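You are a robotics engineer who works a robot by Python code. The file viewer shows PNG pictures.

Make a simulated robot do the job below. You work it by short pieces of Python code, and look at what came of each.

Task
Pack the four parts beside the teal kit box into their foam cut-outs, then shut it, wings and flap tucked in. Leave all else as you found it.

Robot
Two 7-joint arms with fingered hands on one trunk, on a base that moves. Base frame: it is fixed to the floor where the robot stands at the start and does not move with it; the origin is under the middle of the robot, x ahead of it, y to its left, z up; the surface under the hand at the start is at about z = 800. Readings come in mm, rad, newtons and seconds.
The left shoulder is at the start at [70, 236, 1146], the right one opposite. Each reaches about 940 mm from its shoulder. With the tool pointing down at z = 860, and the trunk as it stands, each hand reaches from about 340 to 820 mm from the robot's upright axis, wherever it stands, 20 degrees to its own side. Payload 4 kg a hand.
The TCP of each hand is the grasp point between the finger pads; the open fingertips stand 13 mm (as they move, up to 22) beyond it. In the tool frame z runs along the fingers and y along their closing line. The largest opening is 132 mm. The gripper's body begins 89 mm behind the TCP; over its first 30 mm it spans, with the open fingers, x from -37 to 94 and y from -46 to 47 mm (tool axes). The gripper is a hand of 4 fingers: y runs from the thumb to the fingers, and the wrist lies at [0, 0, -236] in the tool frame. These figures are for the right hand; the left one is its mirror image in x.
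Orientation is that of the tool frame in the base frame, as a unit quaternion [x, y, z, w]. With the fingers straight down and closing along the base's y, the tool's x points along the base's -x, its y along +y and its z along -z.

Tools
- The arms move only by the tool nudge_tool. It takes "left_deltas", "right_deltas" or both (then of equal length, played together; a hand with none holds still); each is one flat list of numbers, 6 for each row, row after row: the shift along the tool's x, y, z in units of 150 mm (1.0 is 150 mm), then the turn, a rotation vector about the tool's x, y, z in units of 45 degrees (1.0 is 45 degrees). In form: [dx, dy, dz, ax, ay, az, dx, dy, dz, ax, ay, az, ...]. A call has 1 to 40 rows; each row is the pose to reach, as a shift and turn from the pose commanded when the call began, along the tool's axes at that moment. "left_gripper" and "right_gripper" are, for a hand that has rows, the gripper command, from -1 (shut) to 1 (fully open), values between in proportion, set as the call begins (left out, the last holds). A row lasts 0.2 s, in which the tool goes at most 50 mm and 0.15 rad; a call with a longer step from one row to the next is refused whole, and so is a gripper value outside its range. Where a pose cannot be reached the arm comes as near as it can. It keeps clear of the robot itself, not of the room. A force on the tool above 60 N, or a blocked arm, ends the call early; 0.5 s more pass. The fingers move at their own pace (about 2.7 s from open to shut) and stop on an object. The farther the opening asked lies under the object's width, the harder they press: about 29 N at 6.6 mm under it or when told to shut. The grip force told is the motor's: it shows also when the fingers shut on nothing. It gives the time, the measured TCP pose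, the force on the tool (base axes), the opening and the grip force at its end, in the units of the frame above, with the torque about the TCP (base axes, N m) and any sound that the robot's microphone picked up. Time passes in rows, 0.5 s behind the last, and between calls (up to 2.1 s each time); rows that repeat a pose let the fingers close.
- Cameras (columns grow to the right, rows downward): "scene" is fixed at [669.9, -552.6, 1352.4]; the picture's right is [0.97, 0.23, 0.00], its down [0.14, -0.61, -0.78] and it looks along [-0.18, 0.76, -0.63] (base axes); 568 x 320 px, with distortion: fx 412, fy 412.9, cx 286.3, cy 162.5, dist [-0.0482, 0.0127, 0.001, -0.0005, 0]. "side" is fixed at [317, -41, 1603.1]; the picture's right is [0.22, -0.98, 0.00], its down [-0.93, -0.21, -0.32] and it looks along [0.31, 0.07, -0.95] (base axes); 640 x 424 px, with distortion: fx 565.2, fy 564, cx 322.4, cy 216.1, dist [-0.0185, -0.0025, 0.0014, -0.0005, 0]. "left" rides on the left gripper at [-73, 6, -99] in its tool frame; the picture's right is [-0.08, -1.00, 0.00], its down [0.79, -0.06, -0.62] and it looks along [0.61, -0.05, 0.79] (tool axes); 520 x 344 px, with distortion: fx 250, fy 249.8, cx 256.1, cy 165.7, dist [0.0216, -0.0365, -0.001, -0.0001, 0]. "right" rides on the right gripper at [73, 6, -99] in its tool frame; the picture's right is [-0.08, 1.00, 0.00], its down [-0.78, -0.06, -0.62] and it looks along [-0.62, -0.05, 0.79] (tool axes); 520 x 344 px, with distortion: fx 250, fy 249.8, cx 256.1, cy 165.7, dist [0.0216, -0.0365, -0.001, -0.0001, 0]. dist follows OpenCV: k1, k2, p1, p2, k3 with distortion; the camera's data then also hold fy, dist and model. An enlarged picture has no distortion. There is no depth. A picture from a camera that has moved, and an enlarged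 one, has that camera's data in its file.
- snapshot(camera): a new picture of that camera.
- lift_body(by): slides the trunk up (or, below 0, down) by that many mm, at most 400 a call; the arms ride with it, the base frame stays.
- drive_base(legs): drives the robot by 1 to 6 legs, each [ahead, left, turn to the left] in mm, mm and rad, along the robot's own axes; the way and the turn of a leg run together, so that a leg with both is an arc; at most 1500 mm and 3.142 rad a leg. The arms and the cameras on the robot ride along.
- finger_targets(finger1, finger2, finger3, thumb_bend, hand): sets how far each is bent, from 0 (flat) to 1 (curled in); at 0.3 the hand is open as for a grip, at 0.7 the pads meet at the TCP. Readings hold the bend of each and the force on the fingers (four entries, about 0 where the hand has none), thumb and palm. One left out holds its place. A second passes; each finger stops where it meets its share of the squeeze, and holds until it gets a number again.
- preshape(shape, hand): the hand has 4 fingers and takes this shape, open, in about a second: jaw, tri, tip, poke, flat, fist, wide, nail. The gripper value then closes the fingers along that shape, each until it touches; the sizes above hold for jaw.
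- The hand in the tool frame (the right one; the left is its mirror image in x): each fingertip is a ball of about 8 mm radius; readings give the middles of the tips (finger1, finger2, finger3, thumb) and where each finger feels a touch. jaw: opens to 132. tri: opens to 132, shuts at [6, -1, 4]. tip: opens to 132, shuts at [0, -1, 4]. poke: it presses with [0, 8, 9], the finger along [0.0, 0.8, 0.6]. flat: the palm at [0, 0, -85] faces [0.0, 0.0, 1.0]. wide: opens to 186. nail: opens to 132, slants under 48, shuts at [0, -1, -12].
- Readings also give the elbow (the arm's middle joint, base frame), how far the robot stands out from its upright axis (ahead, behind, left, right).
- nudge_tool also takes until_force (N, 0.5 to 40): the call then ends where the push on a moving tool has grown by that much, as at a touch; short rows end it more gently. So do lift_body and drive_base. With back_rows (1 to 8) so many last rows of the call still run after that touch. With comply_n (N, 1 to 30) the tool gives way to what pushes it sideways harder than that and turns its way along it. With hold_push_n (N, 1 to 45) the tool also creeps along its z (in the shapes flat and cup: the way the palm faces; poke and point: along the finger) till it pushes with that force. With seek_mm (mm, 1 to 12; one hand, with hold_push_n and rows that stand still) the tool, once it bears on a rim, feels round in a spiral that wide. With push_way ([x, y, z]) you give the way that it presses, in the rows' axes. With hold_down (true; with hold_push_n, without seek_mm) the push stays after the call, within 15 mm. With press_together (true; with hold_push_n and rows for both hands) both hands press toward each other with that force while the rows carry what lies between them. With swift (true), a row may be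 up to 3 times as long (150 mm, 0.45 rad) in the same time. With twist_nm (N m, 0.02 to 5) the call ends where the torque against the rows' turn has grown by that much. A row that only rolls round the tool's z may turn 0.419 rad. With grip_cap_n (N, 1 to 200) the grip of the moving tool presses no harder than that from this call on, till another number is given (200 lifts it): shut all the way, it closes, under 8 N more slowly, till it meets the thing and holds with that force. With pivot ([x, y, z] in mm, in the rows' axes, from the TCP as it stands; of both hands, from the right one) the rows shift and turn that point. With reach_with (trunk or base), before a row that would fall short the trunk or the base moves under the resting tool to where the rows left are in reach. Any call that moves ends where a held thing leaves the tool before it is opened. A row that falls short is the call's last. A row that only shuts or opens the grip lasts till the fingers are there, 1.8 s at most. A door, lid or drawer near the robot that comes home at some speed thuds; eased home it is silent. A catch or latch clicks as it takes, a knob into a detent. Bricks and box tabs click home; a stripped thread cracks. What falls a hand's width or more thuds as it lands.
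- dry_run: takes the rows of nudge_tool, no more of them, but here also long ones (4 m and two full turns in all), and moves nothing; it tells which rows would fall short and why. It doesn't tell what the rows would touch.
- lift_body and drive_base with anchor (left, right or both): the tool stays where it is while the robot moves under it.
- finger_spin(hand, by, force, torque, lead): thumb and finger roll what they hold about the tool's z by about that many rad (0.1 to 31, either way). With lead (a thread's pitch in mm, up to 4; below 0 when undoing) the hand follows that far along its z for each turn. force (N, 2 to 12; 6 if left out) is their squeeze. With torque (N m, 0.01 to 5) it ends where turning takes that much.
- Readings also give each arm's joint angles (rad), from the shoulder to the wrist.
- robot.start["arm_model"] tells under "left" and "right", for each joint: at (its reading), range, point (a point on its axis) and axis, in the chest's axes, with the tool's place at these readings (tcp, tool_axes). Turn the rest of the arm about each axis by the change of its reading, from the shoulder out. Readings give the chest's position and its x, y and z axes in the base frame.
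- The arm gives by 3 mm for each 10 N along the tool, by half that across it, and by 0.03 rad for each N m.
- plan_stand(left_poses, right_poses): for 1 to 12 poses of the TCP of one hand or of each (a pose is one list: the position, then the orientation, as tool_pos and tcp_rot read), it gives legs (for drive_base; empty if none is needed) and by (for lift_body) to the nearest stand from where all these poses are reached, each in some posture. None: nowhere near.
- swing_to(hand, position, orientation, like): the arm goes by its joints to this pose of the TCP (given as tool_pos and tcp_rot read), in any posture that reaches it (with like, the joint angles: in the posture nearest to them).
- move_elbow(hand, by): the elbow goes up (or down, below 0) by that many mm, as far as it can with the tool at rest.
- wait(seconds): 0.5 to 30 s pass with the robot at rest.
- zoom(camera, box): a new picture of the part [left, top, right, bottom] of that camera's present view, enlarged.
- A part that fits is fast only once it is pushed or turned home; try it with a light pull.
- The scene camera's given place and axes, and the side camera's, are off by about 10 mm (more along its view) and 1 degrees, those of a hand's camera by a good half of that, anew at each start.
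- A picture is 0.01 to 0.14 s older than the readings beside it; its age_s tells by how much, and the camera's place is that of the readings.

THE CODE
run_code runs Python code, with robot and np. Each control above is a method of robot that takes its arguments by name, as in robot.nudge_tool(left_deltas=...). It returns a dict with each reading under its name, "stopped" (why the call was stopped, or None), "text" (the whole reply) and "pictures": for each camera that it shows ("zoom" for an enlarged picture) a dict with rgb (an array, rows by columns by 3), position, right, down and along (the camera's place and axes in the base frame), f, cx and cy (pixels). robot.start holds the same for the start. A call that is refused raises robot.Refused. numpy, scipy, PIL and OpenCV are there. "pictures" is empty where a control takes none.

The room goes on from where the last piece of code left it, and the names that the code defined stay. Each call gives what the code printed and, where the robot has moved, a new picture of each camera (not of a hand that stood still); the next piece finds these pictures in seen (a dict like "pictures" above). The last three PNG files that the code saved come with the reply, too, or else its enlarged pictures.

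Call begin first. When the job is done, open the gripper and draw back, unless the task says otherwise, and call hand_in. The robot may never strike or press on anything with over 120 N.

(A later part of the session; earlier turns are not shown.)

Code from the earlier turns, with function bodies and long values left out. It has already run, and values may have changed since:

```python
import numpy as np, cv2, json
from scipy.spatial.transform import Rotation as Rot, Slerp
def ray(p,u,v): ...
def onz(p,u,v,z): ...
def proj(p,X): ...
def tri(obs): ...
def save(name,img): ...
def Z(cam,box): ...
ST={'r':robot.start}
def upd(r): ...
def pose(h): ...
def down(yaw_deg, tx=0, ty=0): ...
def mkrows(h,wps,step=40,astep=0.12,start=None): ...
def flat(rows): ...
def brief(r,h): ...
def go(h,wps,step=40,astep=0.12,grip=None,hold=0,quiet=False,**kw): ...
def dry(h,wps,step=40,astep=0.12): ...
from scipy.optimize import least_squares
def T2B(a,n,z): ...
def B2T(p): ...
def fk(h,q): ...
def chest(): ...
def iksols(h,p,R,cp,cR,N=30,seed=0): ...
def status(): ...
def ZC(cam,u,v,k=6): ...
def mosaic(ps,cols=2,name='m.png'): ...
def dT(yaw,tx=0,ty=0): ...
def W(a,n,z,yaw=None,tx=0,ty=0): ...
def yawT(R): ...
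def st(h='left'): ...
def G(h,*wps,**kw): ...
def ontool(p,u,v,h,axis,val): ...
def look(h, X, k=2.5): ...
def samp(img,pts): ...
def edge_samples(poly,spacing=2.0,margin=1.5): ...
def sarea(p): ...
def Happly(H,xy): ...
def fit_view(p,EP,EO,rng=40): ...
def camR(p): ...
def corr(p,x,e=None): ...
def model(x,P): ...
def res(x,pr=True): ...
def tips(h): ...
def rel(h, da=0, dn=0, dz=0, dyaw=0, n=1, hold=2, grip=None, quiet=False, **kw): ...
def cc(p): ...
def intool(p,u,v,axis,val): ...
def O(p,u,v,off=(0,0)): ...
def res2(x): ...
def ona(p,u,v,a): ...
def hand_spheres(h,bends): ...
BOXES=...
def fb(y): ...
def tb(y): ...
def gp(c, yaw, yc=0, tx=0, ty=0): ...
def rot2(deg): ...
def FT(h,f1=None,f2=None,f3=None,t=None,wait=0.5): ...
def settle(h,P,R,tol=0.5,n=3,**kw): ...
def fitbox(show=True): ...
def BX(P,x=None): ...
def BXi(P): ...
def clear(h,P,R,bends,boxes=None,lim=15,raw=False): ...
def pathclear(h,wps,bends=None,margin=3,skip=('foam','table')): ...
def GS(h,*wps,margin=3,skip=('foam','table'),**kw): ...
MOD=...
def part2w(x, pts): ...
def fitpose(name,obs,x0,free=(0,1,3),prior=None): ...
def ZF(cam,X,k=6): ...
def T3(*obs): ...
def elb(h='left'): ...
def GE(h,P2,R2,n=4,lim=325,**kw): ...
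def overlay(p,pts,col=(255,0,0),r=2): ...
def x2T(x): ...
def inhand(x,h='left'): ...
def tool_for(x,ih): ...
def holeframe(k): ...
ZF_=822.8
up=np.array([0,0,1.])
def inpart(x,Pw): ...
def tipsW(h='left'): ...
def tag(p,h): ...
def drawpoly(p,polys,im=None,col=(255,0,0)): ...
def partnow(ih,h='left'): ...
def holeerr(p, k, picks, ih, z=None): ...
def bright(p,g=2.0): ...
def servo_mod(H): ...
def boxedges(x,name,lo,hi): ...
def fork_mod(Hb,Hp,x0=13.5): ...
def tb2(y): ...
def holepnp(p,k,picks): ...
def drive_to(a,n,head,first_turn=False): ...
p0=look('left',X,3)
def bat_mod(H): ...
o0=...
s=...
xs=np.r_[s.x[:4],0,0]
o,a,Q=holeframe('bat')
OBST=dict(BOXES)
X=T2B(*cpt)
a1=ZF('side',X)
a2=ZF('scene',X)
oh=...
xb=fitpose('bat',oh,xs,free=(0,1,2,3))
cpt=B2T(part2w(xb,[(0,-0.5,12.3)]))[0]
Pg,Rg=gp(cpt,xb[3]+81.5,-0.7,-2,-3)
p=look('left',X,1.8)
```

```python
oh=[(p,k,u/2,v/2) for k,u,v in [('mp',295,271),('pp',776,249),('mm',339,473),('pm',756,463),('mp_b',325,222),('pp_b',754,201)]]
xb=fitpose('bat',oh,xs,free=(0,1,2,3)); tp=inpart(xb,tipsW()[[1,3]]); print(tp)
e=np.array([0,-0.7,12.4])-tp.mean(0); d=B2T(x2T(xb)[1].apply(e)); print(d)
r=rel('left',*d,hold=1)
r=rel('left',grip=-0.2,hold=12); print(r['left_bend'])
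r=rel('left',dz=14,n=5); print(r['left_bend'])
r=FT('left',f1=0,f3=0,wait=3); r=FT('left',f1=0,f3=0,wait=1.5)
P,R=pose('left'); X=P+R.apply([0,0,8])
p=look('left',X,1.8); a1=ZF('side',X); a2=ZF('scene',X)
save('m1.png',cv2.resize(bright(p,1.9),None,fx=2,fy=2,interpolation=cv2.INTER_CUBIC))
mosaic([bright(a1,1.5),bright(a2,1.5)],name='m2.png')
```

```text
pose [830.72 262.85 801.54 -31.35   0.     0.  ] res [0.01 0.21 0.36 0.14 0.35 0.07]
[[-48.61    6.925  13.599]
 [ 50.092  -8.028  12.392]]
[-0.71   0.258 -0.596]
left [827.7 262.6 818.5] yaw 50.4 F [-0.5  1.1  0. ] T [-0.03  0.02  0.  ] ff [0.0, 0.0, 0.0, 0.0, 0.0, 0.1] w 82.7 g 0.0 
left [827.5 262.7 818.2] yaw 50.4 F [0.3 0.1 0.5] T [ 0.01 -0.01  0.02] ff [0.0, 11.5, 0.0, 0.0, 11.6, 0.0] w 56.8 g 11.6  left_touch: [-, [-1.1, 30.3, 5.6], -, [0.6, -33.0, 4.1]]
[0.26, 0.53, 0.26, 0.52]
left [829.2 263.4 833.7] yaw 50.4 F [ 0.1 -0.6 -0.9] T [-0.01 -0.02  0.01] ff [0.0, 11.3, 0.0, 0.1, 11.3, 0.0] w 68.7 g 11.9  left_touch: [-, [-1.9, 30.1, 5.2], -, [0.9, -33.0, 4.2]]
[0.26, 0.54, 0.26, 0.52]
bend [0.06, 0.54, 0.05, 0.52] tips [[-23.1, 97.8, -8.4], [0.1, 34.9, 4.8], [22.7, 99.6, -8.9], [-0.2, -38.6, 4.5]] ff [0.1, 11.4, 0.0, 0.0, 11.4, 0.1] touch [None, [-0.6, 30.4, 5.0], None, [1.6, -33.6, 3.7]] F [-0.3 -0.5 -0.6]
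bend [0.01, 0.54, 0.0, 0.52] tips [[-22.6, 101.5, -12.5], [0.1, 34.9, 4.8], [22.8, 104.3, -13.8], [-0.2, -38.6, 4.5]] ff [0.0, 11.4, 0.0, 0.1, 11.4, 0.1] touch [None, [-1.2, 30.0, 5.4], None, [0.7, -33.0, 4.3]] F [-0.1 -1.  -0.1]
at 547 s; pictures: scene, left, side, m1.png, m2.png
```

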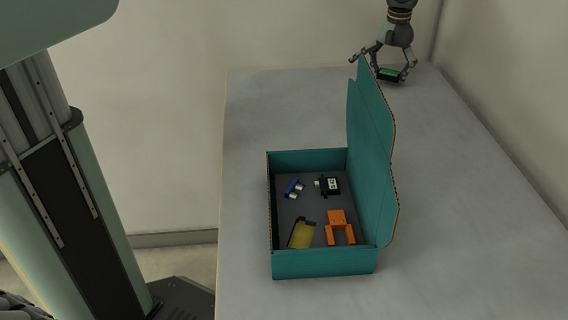

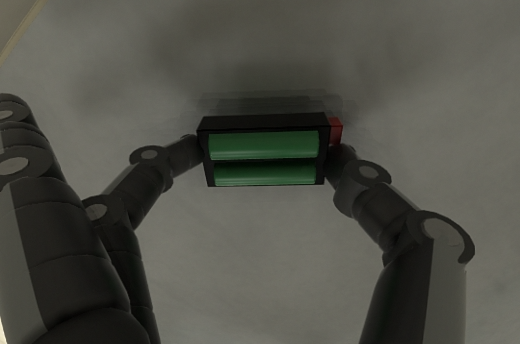

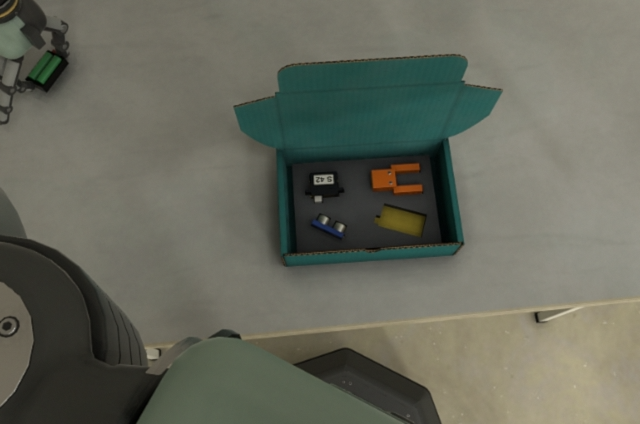

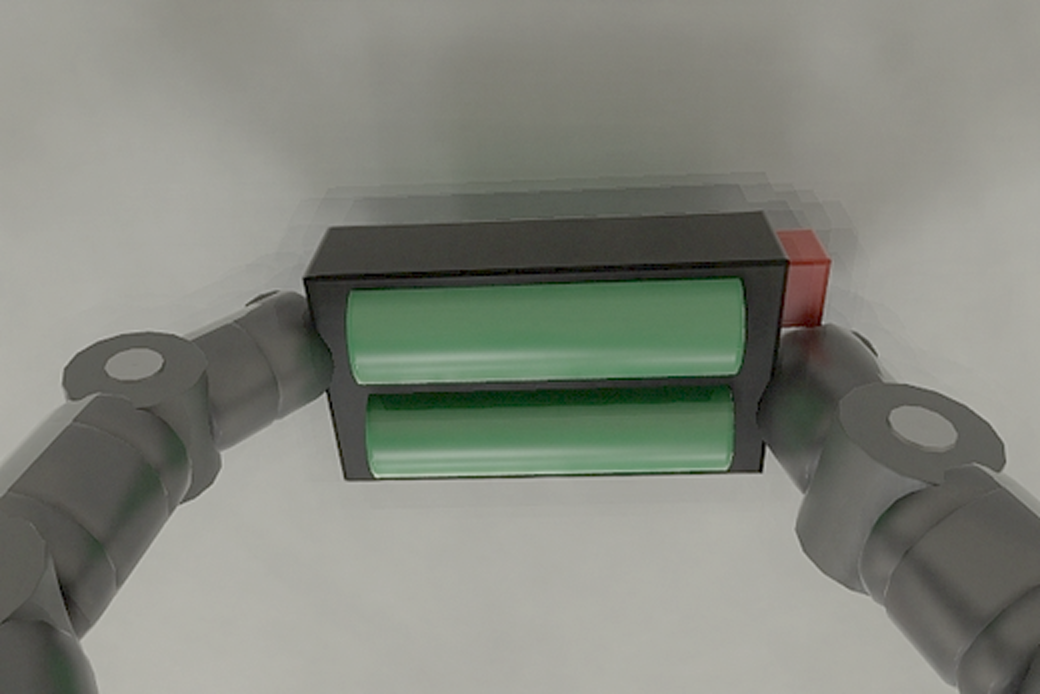

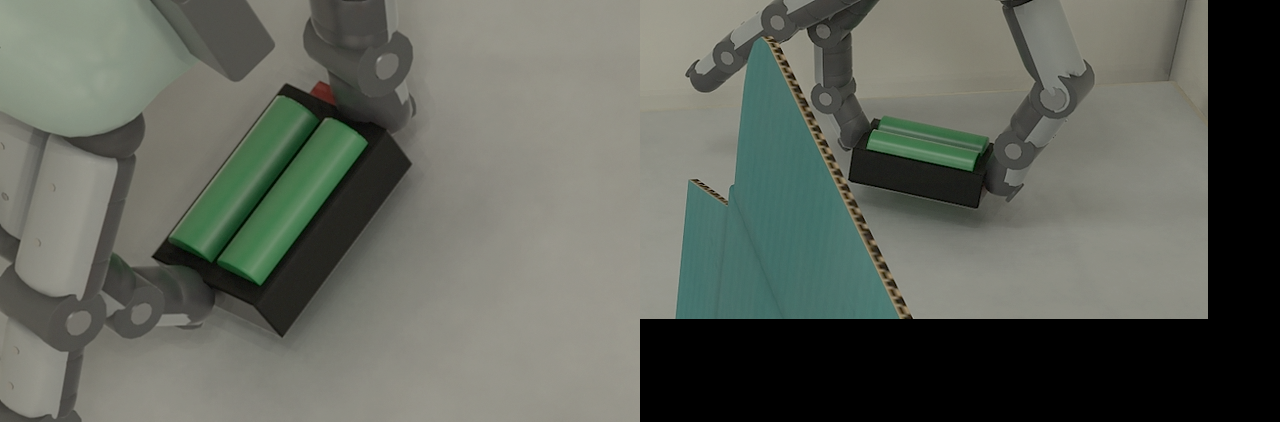

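```python
oh=[(p,k,u/2,v/2) for k,u,v in [('mp',303,278),('pp',787,260),('mm',344,480),('pm',763,472),('mp_b',329,228),('pp_b',764,211)]]
xs=fitpose('bat',oh,[830,263,817,-31],free=range(6)); IH=inhand(xs); print(IH[0],inpart(xs,tipsW()[[1,3]]))
os_=[(a1,k,u,v) for k,u,v in [('pp',285,83),('mp',151,258),('mm_b',282,337),('pm_b',412,164)]]
oc=[(a2,k,u-640,v) for k,u,v in [('mm_b',849,181),('pm_b',978,208),('pm',980,176),('mm',851,150)]]
fitpose('bat',os_+oc,xs,free=range(6))
P,R=pose('left')
GE('left',T2B(760,165,845),Rot.from_euler('z',45,degrees=True)*R,n=3,lim=330,step=12,astep=.09)
x,y,th=ST['r']['robot x, y, heading']; d=rot2(-np.degrees(th))@(T2B(0,-203,0)[:2]-[x,y])
r=upd(robot.drive_base(legs=[[float(d[0]),float(d[1]),0]])); print(r['stopped']); status(); print(r['left_finger forces'])
```

```text
pose [831.2  262.73 816.84 -31.94  -0.09   0.09] res [0.1  0.08 0.33 0.23 0.21 0.22]
[ 0.188 -2.538 16.691] [[-36.727   4.411  13.219]
 [ 36.113  -5.151  10.888]]
pose [829.79 261.45 817.2  -33.16   0.16  -0.98] res [0.62 0.55 1.14 0.55 0.8  0.02 1.36 0.22]
left tcpT [761.07  164.782 845.9  ] yaw 95.4 zT [-0.037  0.047 -0.998] elbowT [ 554.413  260.108 1304.8  ] q [1.422, 1.426, -1.974, 1.468, -1.075, 0.017, -0.862] F [ 1.293  0.421 -0.9  ] w 129.0 g 11.4 stop None
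None
base [64.1, -192.3, -0.239] T [   1.539 -202.696    0.   ] chest [65.9, -194.2, 1330.6] out [440.0, 288.0, 685.0, 627.0]
left tcpT [637.387 110.968 845.3  ] elbowT [ 427.943  206.779 1302.1  ] q [1.422, 1.424, -1.976, 1.466, -1.075, 0.019, -0.864]
right tcpT [ 120.296 -653.982 1039.   ] elbowT [-130.036 -774.945 1413.2  ] q [2.314, 1.206, -2.33, 2.471, -1.349, 0.113, 1.18]
[0.0, 11.3, 0.0, 0.1, 11.4, 0.0]
at 554 s; pictures: scene, right, left, side
```

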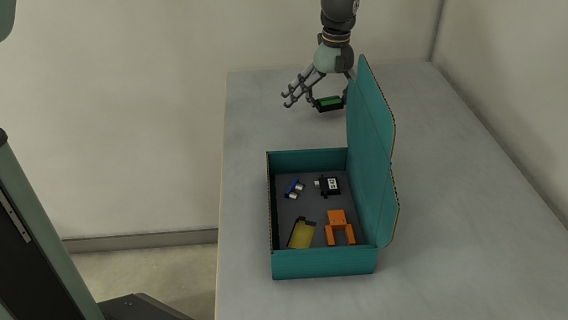

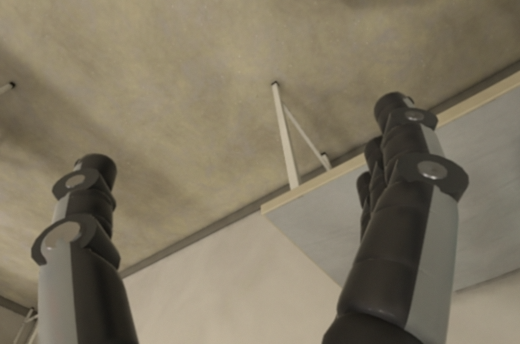

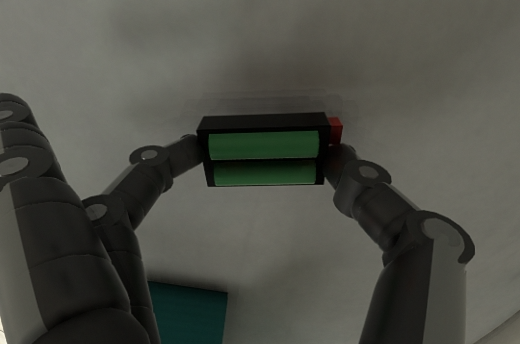

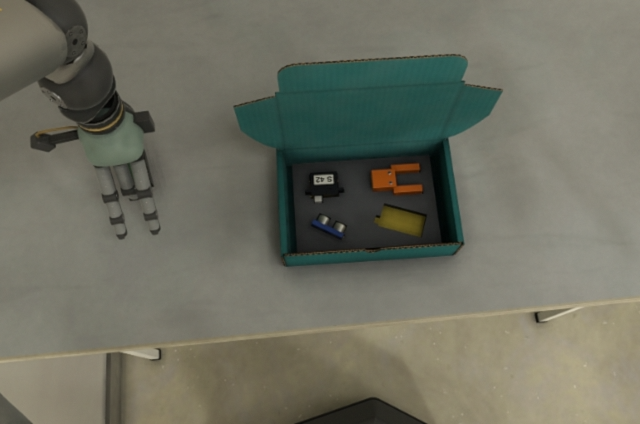

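```python
th=ST['r']['robot x, y, heading'][2]; dth=np.radians(18)-th
for k in range(2):
    r=upd(robot.drive_base(legs=[[0,0,float(dth/2)]],anchor='left')); print(r['stopped']); status(); assert elb()[1]<325
o,a,Q=holeframe('bat')
for dz in (7,0,-2):
    Pt,Rt=tool_for([o[0],o[1],ZF_+dz,a,0,0],IH); print(dz,B2T(Pt),B2T(Rt.apply([0,0,1])),clear('left',Pt,Rt,ST['r']['left_bend'],OBST,lim=10))
Pt,Rt=tool_for([o[0],o[1],ZF_+7,a,0,0],IH)
GE('left',T2B(550,70,860),Rt,n=2,lim=330,step=12,astep=.09)
r=GS('left',(T2B(540,30,898),Rt),step=10); assert not r['stopped']
r=GS('left',(Pt+up*(898-Pt[2]),Rt),step=14); assert not r['stopped']
r=GS('left',(Pt,Rt),step=6,until_force=3,hold=1)
print(ST['r']['left_finger forces'])
X=T2B(o[0]-6,o[1],828)
p=look('left',X,1.7); a1=ZF('side',X); a2=ZF('scene',X)
save('m1.png',cv2.resize(bright(p,1.7),None,fx=2,fy=2,interpolation=cv2.INTER_CUBIC))
mosaic([bright(a1,1.7),bright(a2,1.7)],name='m2.png')
```

```text
None
base [64.3, -196.4, 0.028] T [   0.462 -206.657    0.   ] chest [68.4, -192.5, 1325.8] out [598.0, 288.0, 582.0, 627.0]
left tcpT [637.482 110.937 844.3  ] elbowT [ 418.538  200.161 1289.   ] q [1.452, 0.972, -1.962, 1.264, -1.138, 0.066, -0.869]
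right tcpT [ 240.092 -604.688 1039.6  ] elbowT [  25.326 -786.732 1410.3  ] q [2.325, 1.21, -2.327, 2.477, -1.356, 0.122, 1.183]
None
base [66.0, -195.4, 0.306] T [   2.388 -206.232    0.   ] chest [68.1, -192.8, 1327.4] out [711.0, 288.0, 444.0, 628.0]
left tcpT [638.573 108.795 844.3  ] elbowT [ 394.922  157.575 1270.5  ] q [1.433, 0.469, -1.965, 0.885, -1.183, 0.164, -0.993]
right tcpT [ 338.283 -525.453 1039.1  ] elbowT [ 181.367 -758.888 1408.9  ] q [2.325, 1.211, -2.327, 2.478, -1.358, 0.122, 1.185]
7 [ 526.37  -272.559  846.558] [-0.064 -0.005 -0.998] [('front/f1tip', 5.4), ('right/f1', 8.3), ('right/f1tip', 4.4), ('foam/thtip', 7.9)]
0 [ 526.37  -272.559  839.558] [-0.064 -0.005 -0.998] [('front/f1', 3.8), ('front/f1tip', 2.0), ('right/f1', 2.1), ('right/f1tip', 1.3), ('right/f3', 9.1), ('foam/f2tip', 4.5), ('foam/thtip', 0.9)]
-2 [ 526.37  -272.559  837.558] [-0.064 -0.005 -0.998] [('front/f1', 2.1), ('front/f1tip', 1.3), ('right/f1', 0.5), ('right/f1tip', 0.5), ('right/f3', 7.7), ('foam/f2tip', 2.5), ('foam/thtip', -1.1)]
left tcpT [551.112  70.024 860.5  ] yaw 151.3 zT [-0.073 -0.003 -0.997] elbowT [ 353.802  225.506 1268.2  ] q [1.368, 0.703, -1.745, 1.391, -1.293, -0.052, 0.197] F [-0.414  0.345  0.4  ] w 128.9 g 11.0 stop None
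left tcpT [537.151  30.294 899.4  ] yaw 151.1 zT [-0.061 -0.004 -0.998] elbowT [ 364.62  220.94 1302.1 ] q [1.524, 0.679, -1.864, 1.562, -1.281, 0.014, 0.389] F [-0.029 -0.411 -0.4  ] w 128.9 g 11.2 stop None
left tcpT [ 526.336 -273.85   897.7  ] yaw 150.6 zT [-0.066 -0.01  -0.998] elbowT [ 413.115  -31.081 1300.6  ] q [1.506, -0.08, -1.904, 1.145, -1.253, 0.136, 0.745] F [0.504 0.257 0.1  ] w 128.9 g 11.1 stop None
left tcpT [ 526.657 -270.274  847.1  ] yaw 150.4 zT [-0.064 -0.    -0.998] elbowT [ 408.235  -46.424 1269.1  ] q [1.417, -0.117, -1.962, 1.037, -1.192, 0.112, 0.691] F [-0.055 -1.139 -0.7  ] w 128.9 g 11.2 stop None
[0.0, 11.2, 0.0, 0.1, 11.2, 0.0]
at 573 s; pictures: scene, right, left, side, m1.png, m2.png
```

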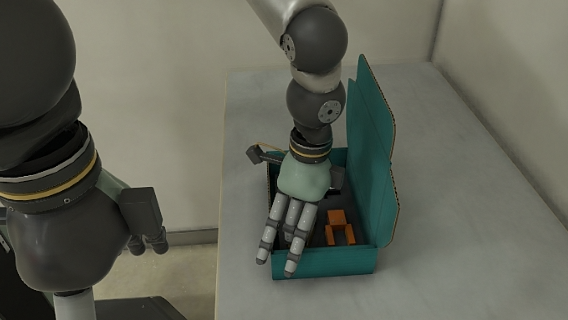

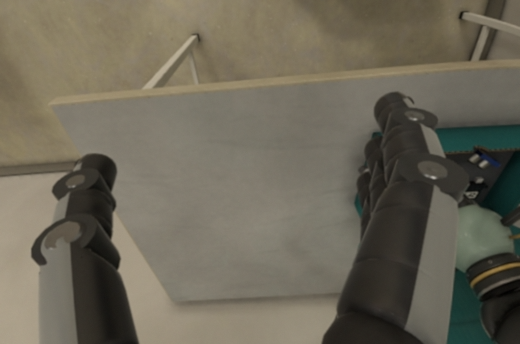

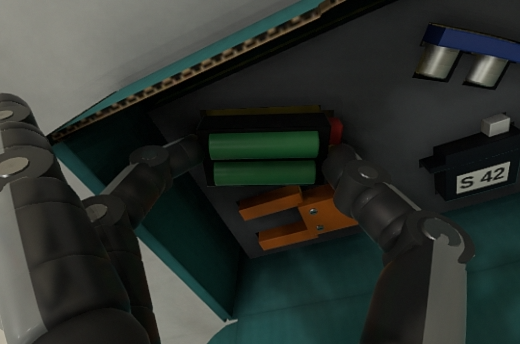

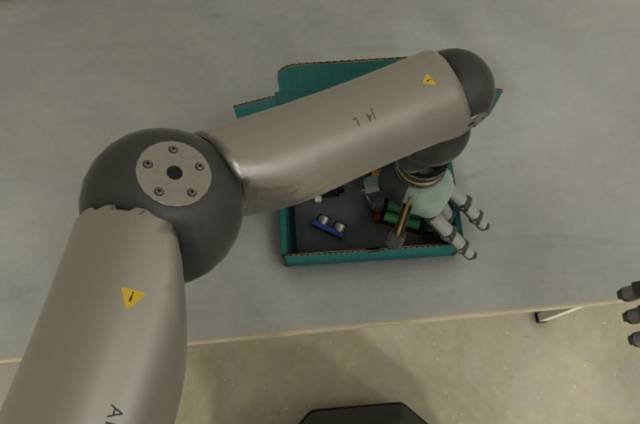

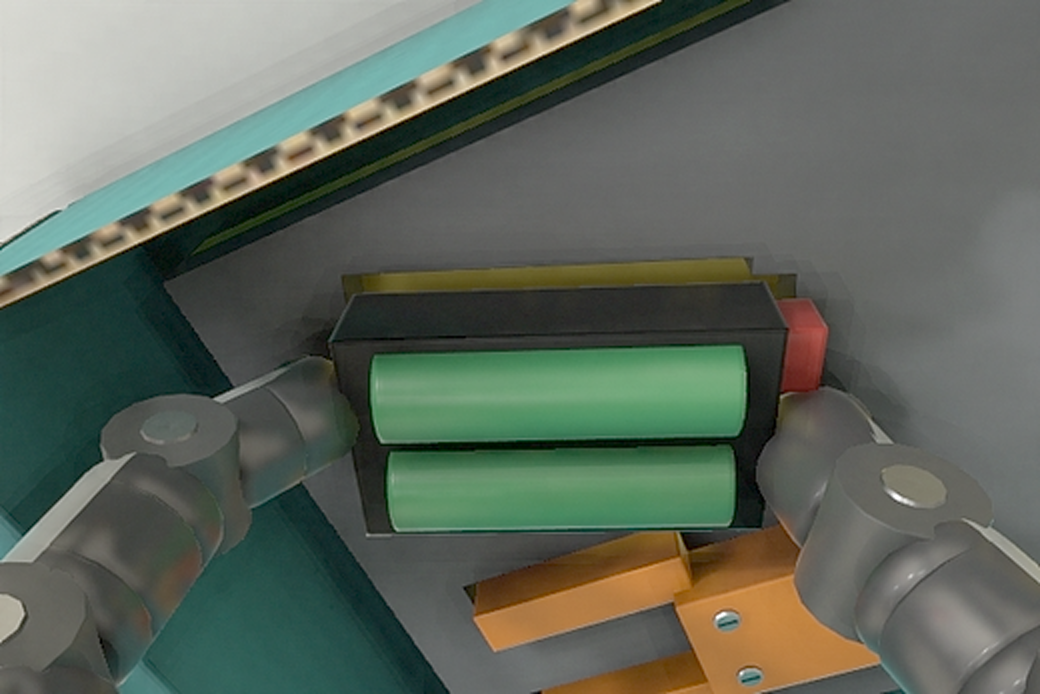

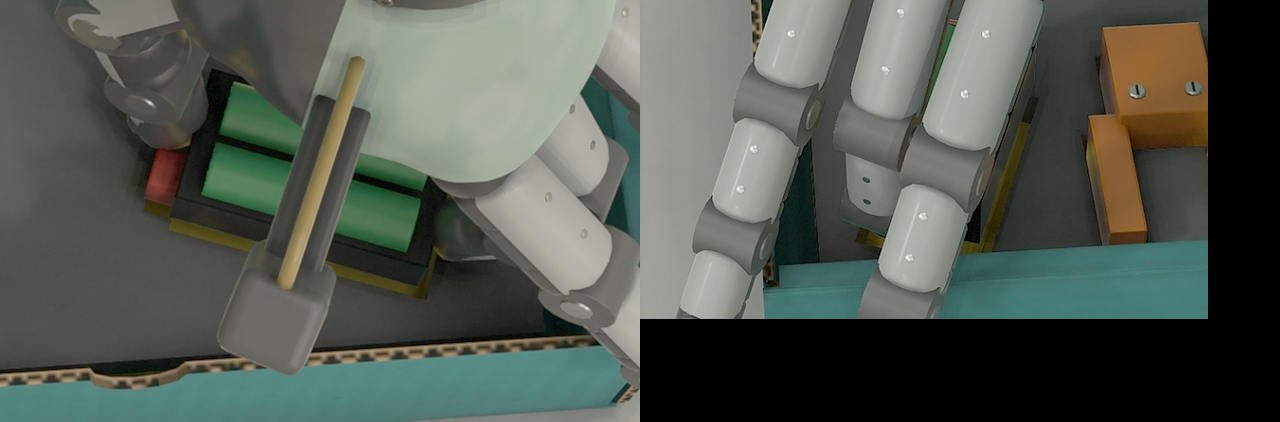

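```python
oh=[(p,k,u/2,v/2) for k,u,v in [('mp',329,342),('pp',786,327),('mm',367,535),('pm',762,530),('mp_b',353,295),('pp_b',766,280)]]
xs=fitpose('bat',oh,[527,-270,830,68],free=range(6)); IH=inhand(xs); print(IH[0])
xh=holepnp(p,'bat',[(k,i,u/2,v/2) for k,i,u,v in [('bat',2,342,274),('bat',3,751,257),('bat',4,753,274),('bat',5,797,273),('fork',8,462,585)]])
d=xh-xs; print(d)
xs2=fitpose('bat',[(a1,'pp_b',171,217),(a1,'mp_b',421,286)],[527,-270,ZF_-d[2],68])
xh2=fitpose('bat',[(a1,(32.7,18.5,0),168,230),(a1,(-32.6,18.5,0),427,298)],[527,-270,ZF_,68]); print(xh2-xs2)
dd=(d+xh2-xs2)/2
r=rel('left',dd[0],dd[1],d[2]+2.2,dyaw=dd[3],n=3,until_force=2.5)
p=look('left',X,1.7); a1=ZF('side',X,8)
save('m1.png',cv2.resize(bright(p,1.7),None,fx=2,fy=2,interpolation=cv2.INTER_CUBIC)); save('m2.png',bright(a1,1.7))
```

```text
pose [ 526.95 -268.14  830.62   68.     -0.3    -0.61] res [0.21 0.15 0.16 0.04 0.19 0.23]
[ 0.104 -2.52  16.424]
pose [ 526.85 -270.18  822.87   68.1     0.      0.  ] res [0.16 0.29 0.4  0.07 0.14]
[-0.094 -2.039 -7.752  0.096  0.297  0.607]
pose [ 526.56 -268.7   830.55   68.2     0.      0.  ] res [0.25 0.25]
pose [ 526.96 -270.33  822.8    68.99    0.      0.  ] res [0.01 0.01]
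[ 0.403 -1.634 -7.752  0.789  0.     0.   ]
left [ 526.6 -272.9  840.9] yaw 151.1 F [ 0.1 -0.  -0.3] T [ 0.02 -0.05  0.01] ff [0.0, 11.2, 0.1, 0.0, 11.2, 0.1] w 128.9 g 11.2  left_touch: [-, [-0.7, 30.1, 4.8], -, [0.9, -32.8, 3.9]]
at 574 s; pictures: scene, left, side, m1.png, m2.png
```

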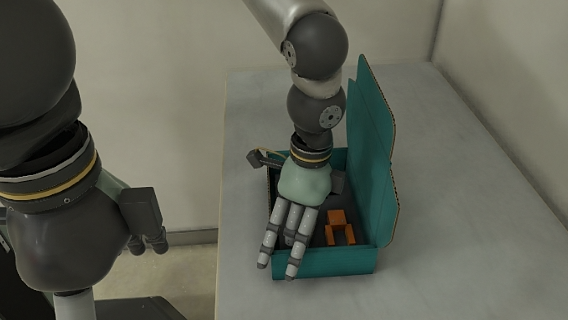

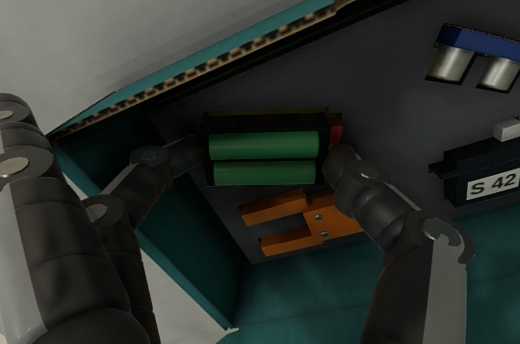

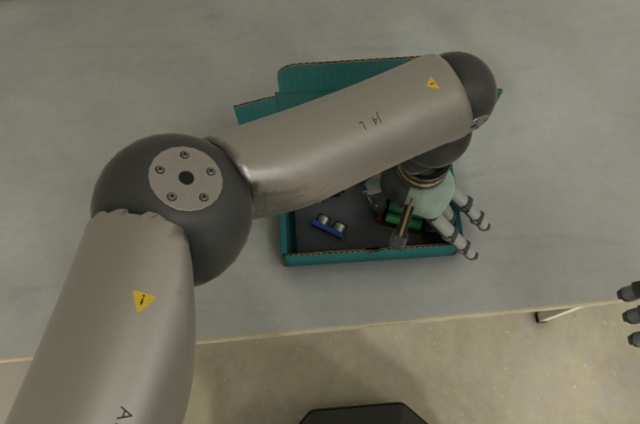

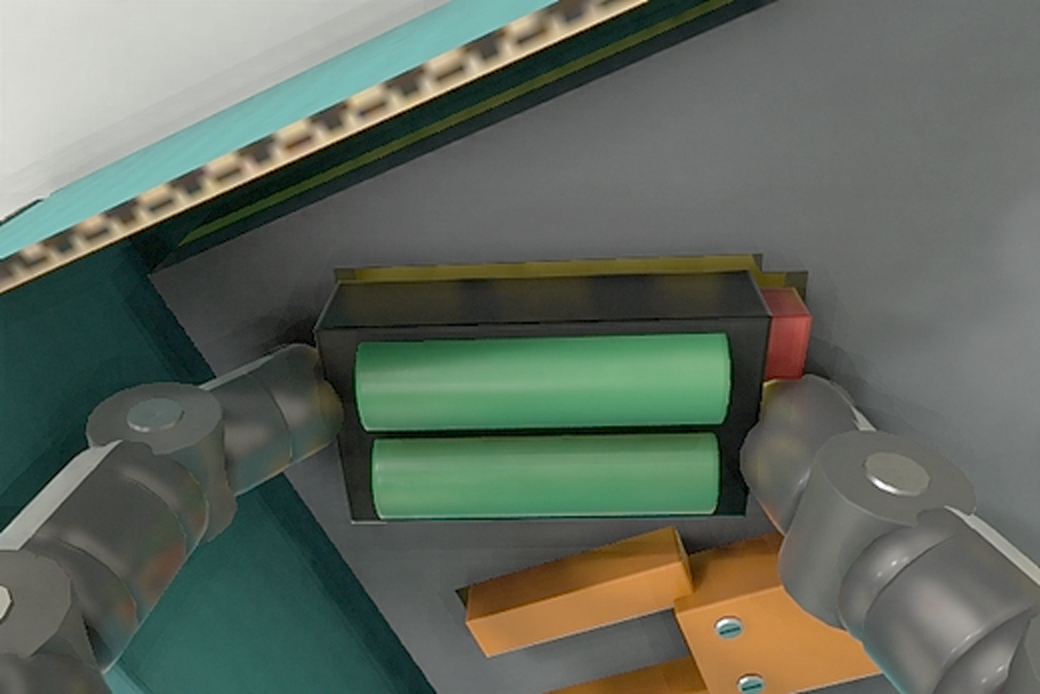

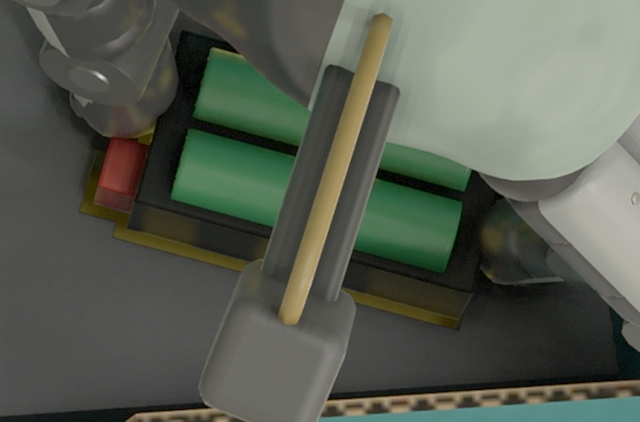

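```python
r=rel('left',0.25,0.65,-0.3,n=1,hold=1)
r=rel('left',0,0,-6,n=8,hold=0,until_force=2); print(B2T(partnow(IH)[0]),tips('left'))
p=look('left',X,1.7); a1=ZF('side',X,8)
mosaic([bright(p,1.7),bright(a1,1.7)],name='m1.png')
```

```text
left [ 526.5 -271.9  842.1] yaw 151.0 F [-0.1 -0.4 -0.9] T [-0.02  0.01 -0.02] ff [0.0, 11.3, 0.0, 0.1, 11.2, 0.0] w 128.9 g 10.9  left_touch: [-, [-1.5, 30.4, 5.3], -, [0.9, -33.3, 3.3]]
left [ 528.2 -272.   838.5] yaw 151.1 F [-0.9  0.2  0. ] T [ 0.03 -0.01  0.03] ff [0.0, 9.0, 0.1, 0.0, 9.5, 0.0] w 130.3 g 9.3 stopped in row 6 (left hand): the force on the tool changed by as much as was asked; the commanded pose now lies on the row's line, as far along as the tool got left_touch: [-, [-1.6, 30.5, 5.1], -, [1.0, -31.9, 3.3]]
[ 528.391 -269.864  822.027] [[ 458.451 -352.087  856.861]
 [ 509.359 -304.304  834.329]
 [ 498.517 -372.662  854.146]
 [ 546.367 -238.366  833.495]]
at 577 s; pictures: scene, left, side, m1.png
```

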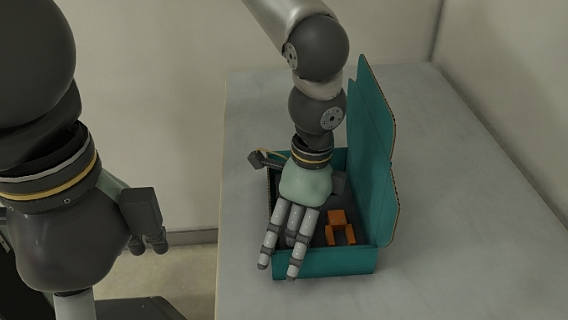

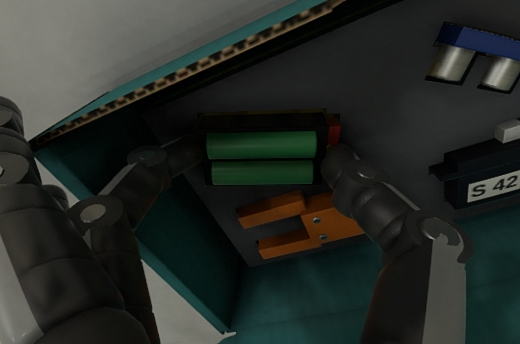

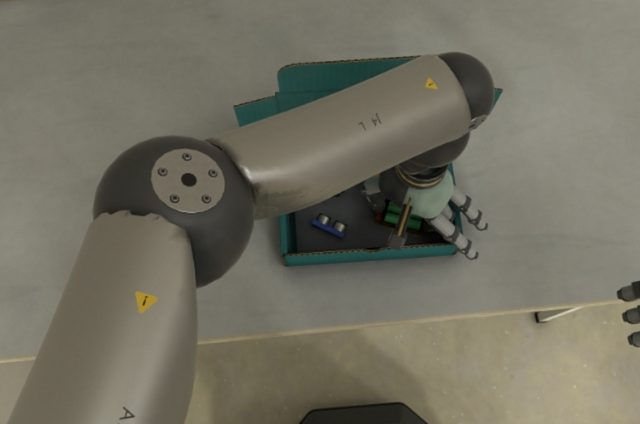

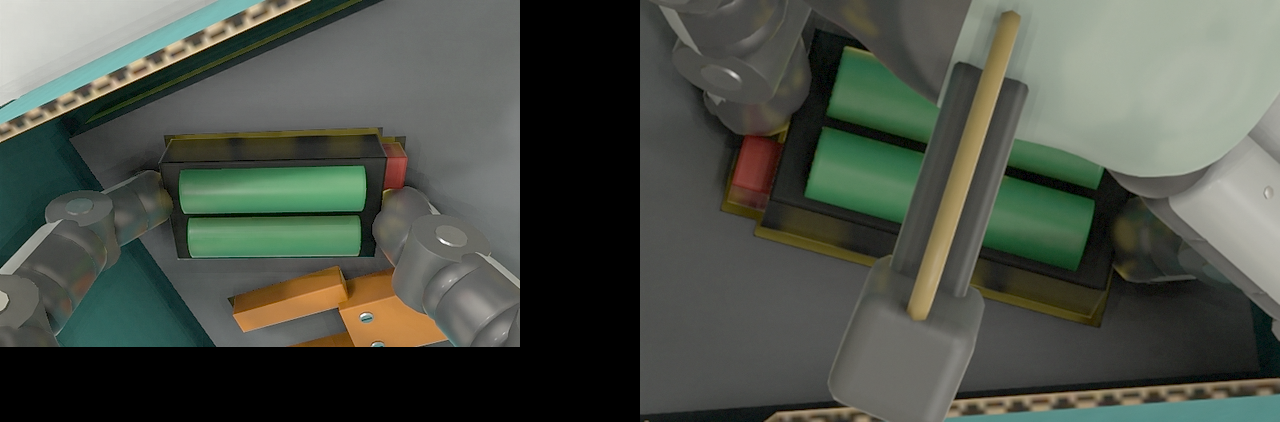

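```python
r=rel('left',0,0,1.5,n=1,hold=0)
r=rel('left',-0.95,0.4,0,n=1,hold=1)
r=rel('left',0,0,-5,n=8,hold=0,until_force=2.5); print(B2T(partnow(IH)[0]),tips('left'))
p=look('left',X,2.5); a1=ZF('side',X,8)
mosaic([bright(p,1.7),bright(a1,1.7)],name='m1.png')
```

```text
left [ 527.4 -270.7  840.4] yaw 151.1 F [ 0.2  0.8 -0.9] T [-0.01  0.01  0.01] ff [0.0, 9.0, 0.0, 0.0, 9.4, 0.0] w 126.9 g 9.0  left_touch: [-, [-0.7, 31.8, 5.2], -, [0.9, -29.6, 4.5]]
left [ 526.9 -270.5  840.4] yaw 151.1 F [ 0.4 -0.3 -0.8] T [-0.01  0.03  0.01] ff [0.0, 9.1, 0.0, 0.0, 9.4, 0.1] w 126.9 g 9.7  left_touch: [-, [-0.7, 32.0, 6.1], -, [1.2, -30.3, 3.5]]
left [ 526.4 -271.5  836.7] yaw 151.0 F [-0.4  0.5  1. ] T [ 0.08 -0.06  0.01] ff [0.1, 9.1, 0.1, 0.0, 10.4, 0.0] w 126.7 g 9.6 stopped in row 5 (left hand): the force on the tool changed by as much as was asked; the commanded pose now lies on the row's line, as far along as the tool got left_touch: [-, [-1.4, 32.2, 4.4], -, [1.4, -30.6, 5.4]]
[ 526.601 -269.357  820.23 ] [[ 457.326 -349.409  853.14 ]
 [ 507.806 -304.322  831.824]
 [ 496.434 -372.125  852.17 ]
 [ 543.926 -238.996  832.319]]
at 579 s; pictures: scene, left, side, m1.png
```

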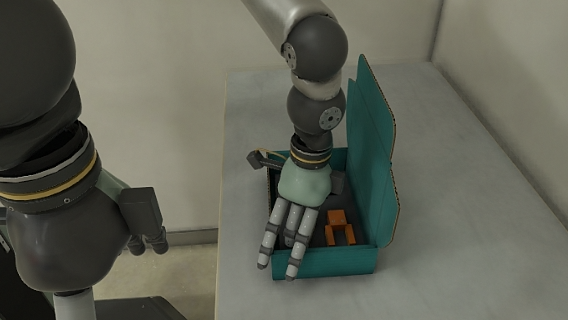

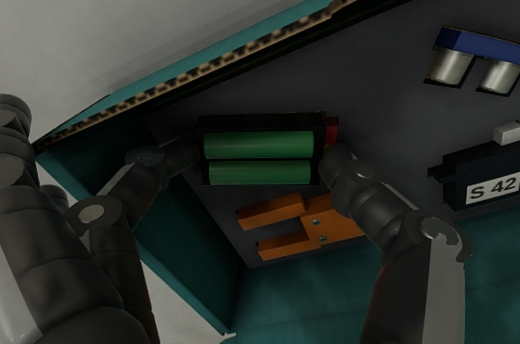

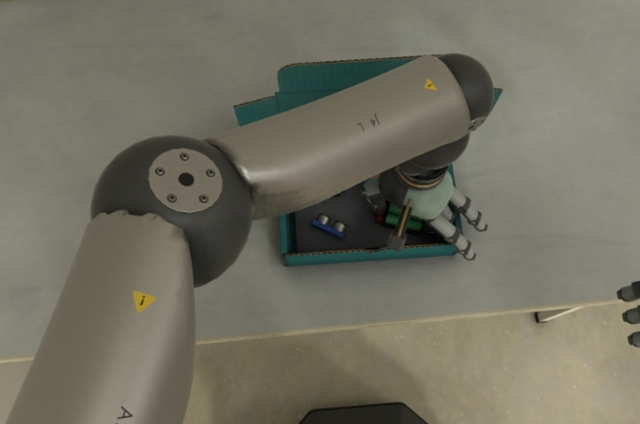

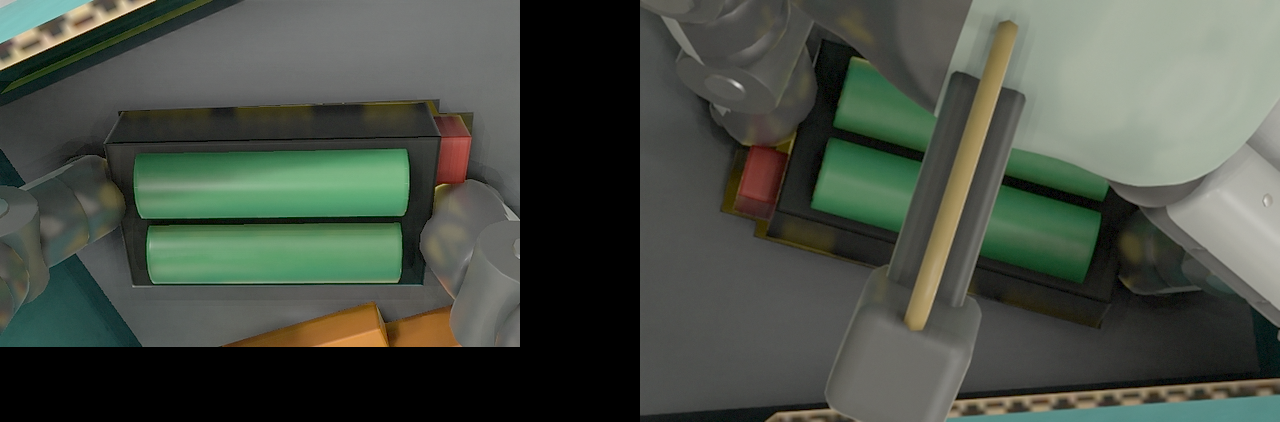

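```python
r=FT('left',f2=.475,t=.47,wait=2)
r=rel('left',dz=15,n=5,until_force=2.5)
r=rel('left',dz=50,n=5)
GS('left',W(500,-230,950,170),W(440,-20,960,170))
a1=ZF('side',T2B(556,-218,826),3.8); a2=ZF('scene',T2B(556,-218,826),3.5)
mosaic([bright(a1,1.4),bright(a2,1.4)],name='m1.png')
```

```text
bend [0.0, 0.47, 0.0, 0.47] tips [[-22.9, 105.7, -16.2], [-0.5, 46.2, 5.8], [21.8, 102.9, -13.7], [0.0, -46.2, 2.7]] ff [0.0, 0.0, 0.0, 0.1, 0.0, 0.0] touch None F [ 0.4 -0.1  0.5]
left [ 526.2 -271.6  854.4] yaw 151.0 F [-0.5 -0.4 -0.7] T [-0.02 -0.02  0.03] ff [0.0, 0.0, 0.1, 0.0, 0.0, 0.0] w 141.7 g 0.1 
left [ 524.8 -271.4  904. ] yaw 151.0 F [ 0.4 -0.1  0.8] T [ 0.03 -0.02  0.02] ff [0.0, 0.1, 0.1, 0.0, 0.0, 0.0] w 141.7 g 0.1 
left tcpT [440.223 -19.49  957.9  ] yaw 170.4 zT [ 0.001 -0.004 -1.   ] elbowT [ 353.055  232.268 1369.5  ] q [1.738, 0.719, -2.009, 2.087, -1.218, -0.051, 1.178] F [ 0.383 -0.44  -0.9  ] w 141.7 g 0.0 stop None
at 589 s; pictures: scene, left, side, m1.png
```

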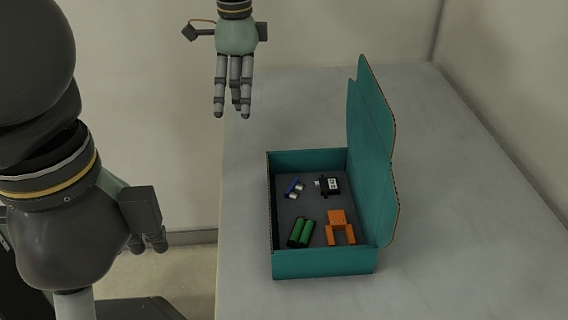

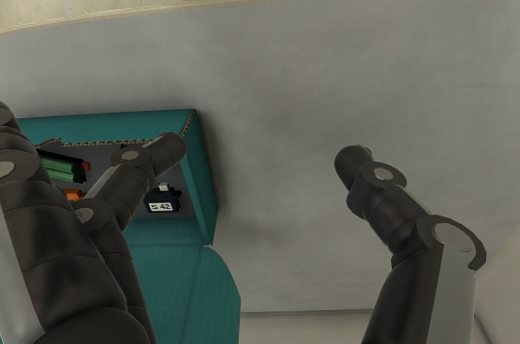

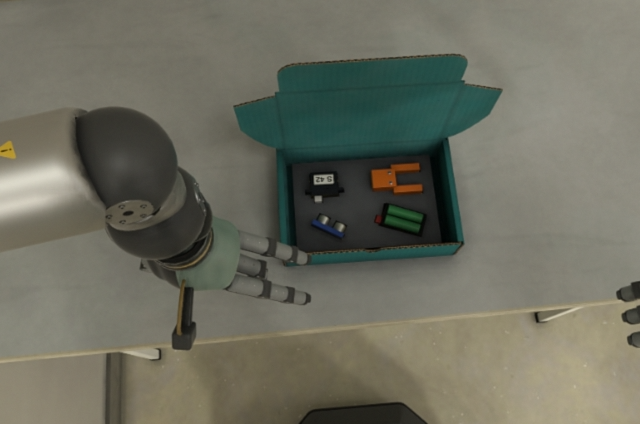

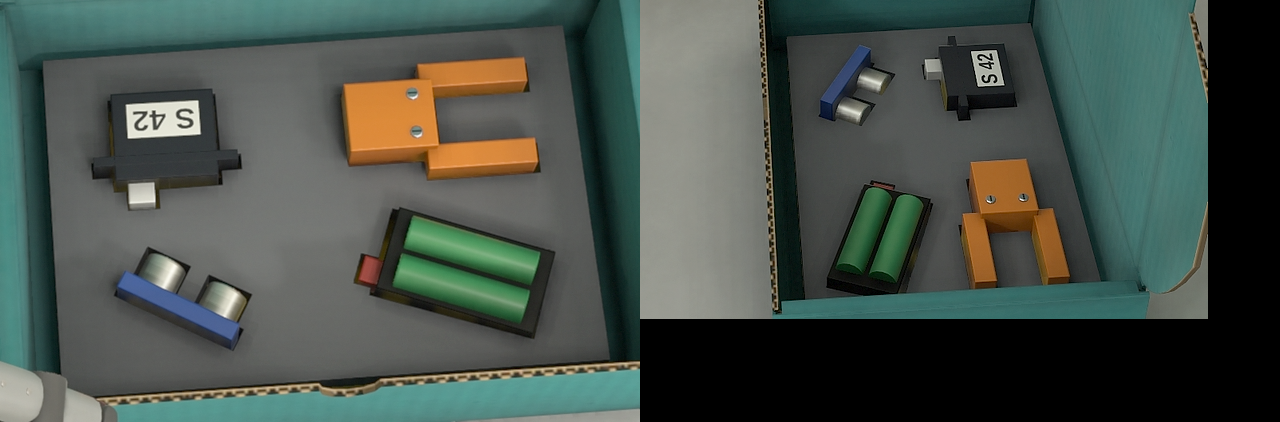

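```python
status()
import inspect
print(BOXES)
p1=robot.snapshot(camera='scene')['pictures']['scene']
p2=robot.snapshot(camera='side')['pictures']['side']
from PIL import Image
Image.fromarray(p1['rgb']).resize((1136,640),Image.LANCZOS).save('sc.png')
Image.fromarray(p2['rgb']).resize((1280,848),Image.LANCZOS).save('sd.png')
```

```text
base [66.0, -195.5, 0.306] T [   2.357 -206.327    0.   ] chest [67.6, -193.4, 1335.5] out [492.0, 288.0, 520.0, 628.0]
left tcpT [440.223 -19.49  957.9  ] elbowT [ 353.055  232.268 1369.5  ] q [1.738, 0.719, -2.009, 2.087, -1.218, -0.051, 1.178]
right tcpT [ 337.375 -526.63  1039.   ] elbowT [ 185.823 -758.443 1417.2  ] q [2.299, 1.206, -2.339, 2.47, -1.337, 0.091, 1.178]
{'front': ([472, -343, 800], [477, -92, 865]), 'left': ([472, -101, 800], [633, -92, 867]), 'right': ([472, -343, 800], [633, -334, 867]), 'lid': ([629, -335, 800], [634, -100, 1081]), 'wingL': ([629, -104, 885], [634, -50, 1000]), 'wingR': ([629, -384, 885], [634, -330, 1000]), 'foam': ([477, -334, 800], [629, -101, 822.8]), 'table': ([388, -830, 700], [1030, 375, 800.3]), 'wall': ([-500, 440, 0], [2000, 500, 2000])}
at 589 s; pictures: sc.png, sd.png
```

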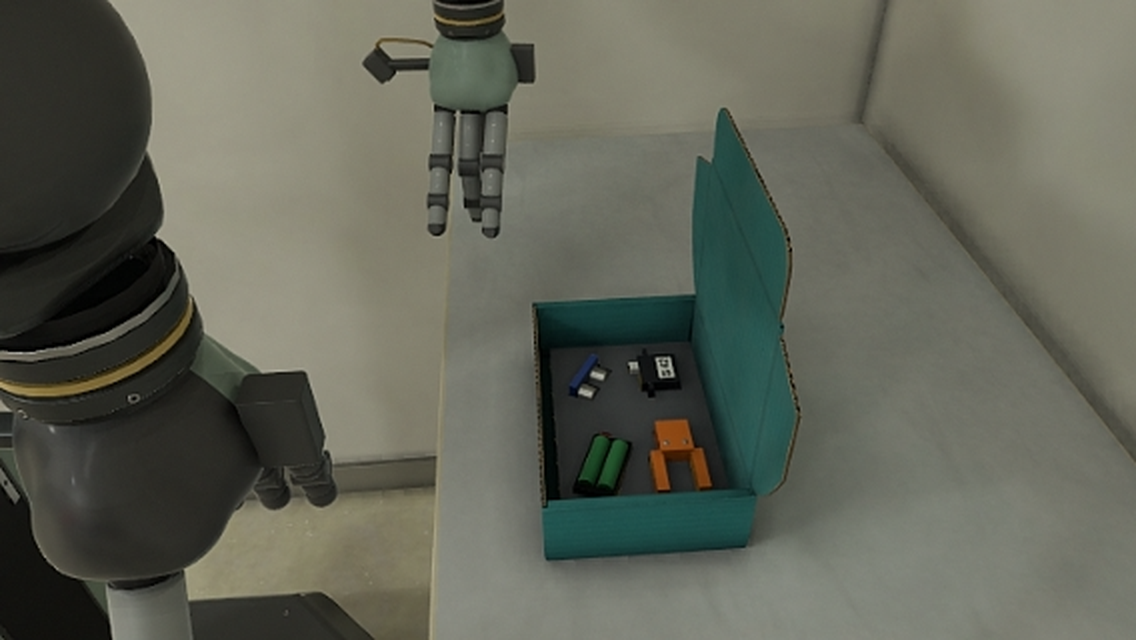

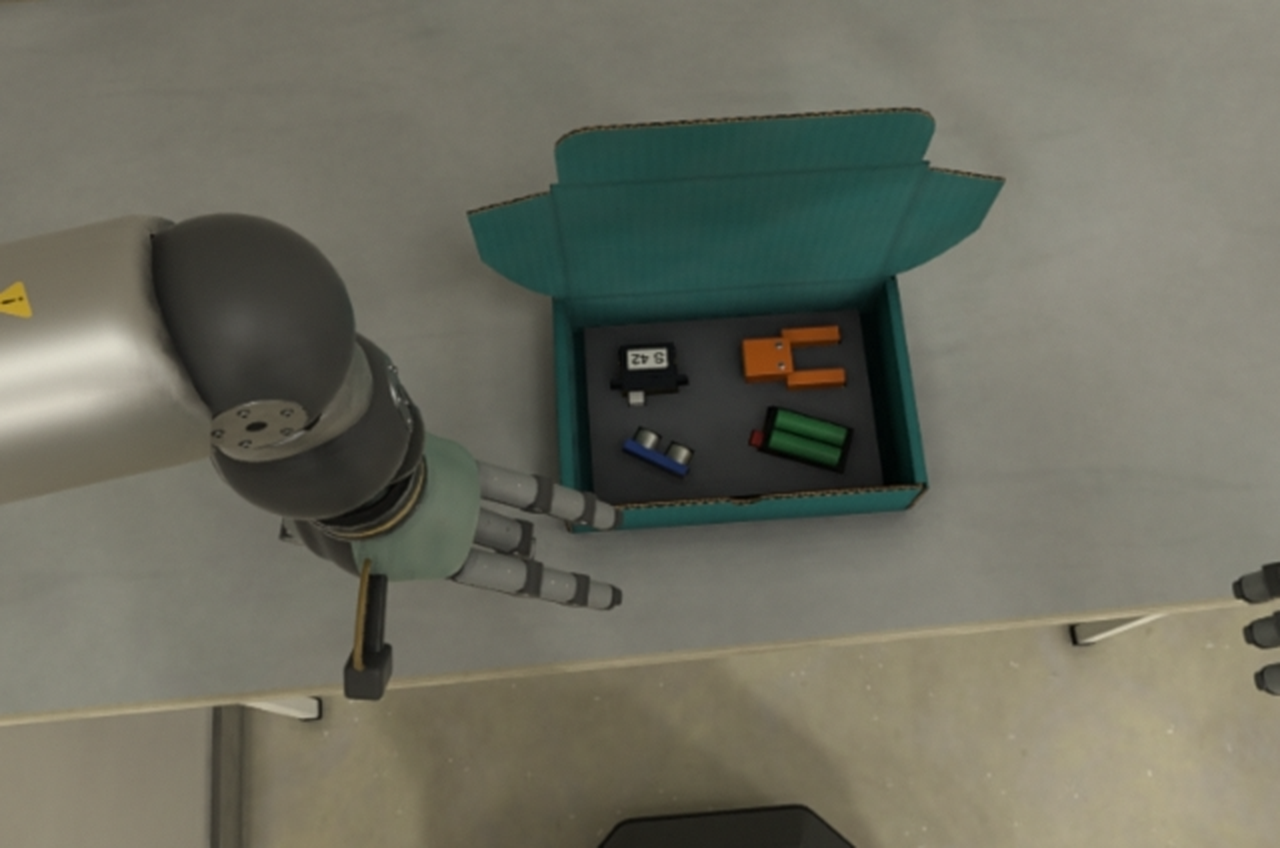

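```python
pa=ZF('side',T2B(590,-265,830),6); pb=ZF('scene',T2B(590,-265,830),6)
save(bright(pa,1.5) if isinstance(bright(pa,1.5),np.ndarray) else bright(pa,1.5)['rgb'],'a.png') if False else None
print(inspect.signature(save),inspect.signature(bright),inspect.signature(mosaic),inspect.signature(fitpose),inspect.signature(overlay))
print({k:(v if not hasattr(v,'shape') else v.shape) for k,v in MOD.items()})
mosaic([bright(pa,1.4),bright(pb,1.4)],name='m.png')
print(pa['rgb'].shape,pb['rgb'].shape)
```

```text
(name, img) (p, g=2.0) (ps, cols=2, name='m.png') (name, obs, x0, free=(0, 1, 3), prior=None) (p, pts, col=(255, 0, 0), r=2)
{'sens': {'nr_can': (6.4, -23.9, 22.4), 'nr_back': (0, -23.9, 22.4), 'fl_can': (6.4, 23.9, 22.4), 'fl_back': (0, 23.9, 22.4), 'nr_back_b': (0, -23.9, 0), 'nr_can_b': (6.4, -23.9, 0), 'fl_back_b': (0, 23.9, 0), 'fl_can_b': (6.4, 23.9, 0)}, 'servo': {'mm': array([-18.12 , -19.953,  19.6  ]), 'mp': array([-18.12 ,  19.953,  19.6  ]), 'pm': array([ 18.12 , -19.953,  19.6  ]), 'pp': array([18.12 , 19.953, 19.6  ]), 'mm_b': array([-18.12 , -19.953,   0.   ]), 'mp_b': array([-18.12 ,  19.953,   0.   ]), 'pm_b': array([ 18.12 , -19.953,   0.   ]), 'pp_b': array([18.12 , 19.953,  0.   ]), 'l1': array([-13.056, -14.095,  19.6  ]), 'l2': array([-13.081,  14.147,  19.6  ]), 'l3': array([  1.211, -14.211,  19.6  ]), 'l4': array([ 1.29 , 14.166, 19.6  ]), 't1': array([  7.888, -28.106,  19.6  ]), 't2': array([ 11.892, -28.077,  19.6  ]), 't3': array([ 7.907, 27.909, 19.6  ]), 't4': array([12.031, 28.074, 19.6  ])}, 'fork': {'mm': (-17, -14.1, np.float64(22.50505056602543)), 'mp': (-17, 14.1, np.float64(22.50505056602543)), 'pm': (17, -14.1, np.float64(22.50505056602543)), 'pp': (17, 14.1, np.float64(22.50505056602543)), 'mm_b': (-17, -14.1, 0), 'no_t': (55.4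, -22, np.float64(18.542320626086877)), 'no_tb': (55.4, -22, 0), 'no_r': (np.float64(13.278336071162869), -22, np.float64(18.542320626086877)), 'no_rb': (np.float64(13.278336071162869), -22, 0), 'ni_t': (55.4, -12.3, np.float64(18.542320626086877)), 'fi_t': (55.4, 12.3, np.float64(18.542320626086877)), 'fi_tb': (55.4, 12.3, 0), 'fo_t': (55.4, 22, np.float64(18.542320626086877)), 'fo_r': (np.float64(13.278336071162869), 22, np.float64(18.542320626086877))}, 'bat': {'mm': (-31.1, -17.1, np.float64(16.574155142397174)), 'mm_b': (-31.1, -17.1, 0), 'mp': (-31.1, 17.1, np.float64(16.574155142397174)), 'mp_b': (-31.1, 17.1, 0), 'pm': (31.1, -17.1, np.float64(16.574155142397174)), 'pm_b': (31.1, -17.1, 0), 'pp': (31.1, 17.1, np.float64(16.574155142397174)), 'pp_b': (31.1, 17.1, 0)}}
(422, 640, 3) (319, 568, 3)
at 589 s; pictures: m.png
```

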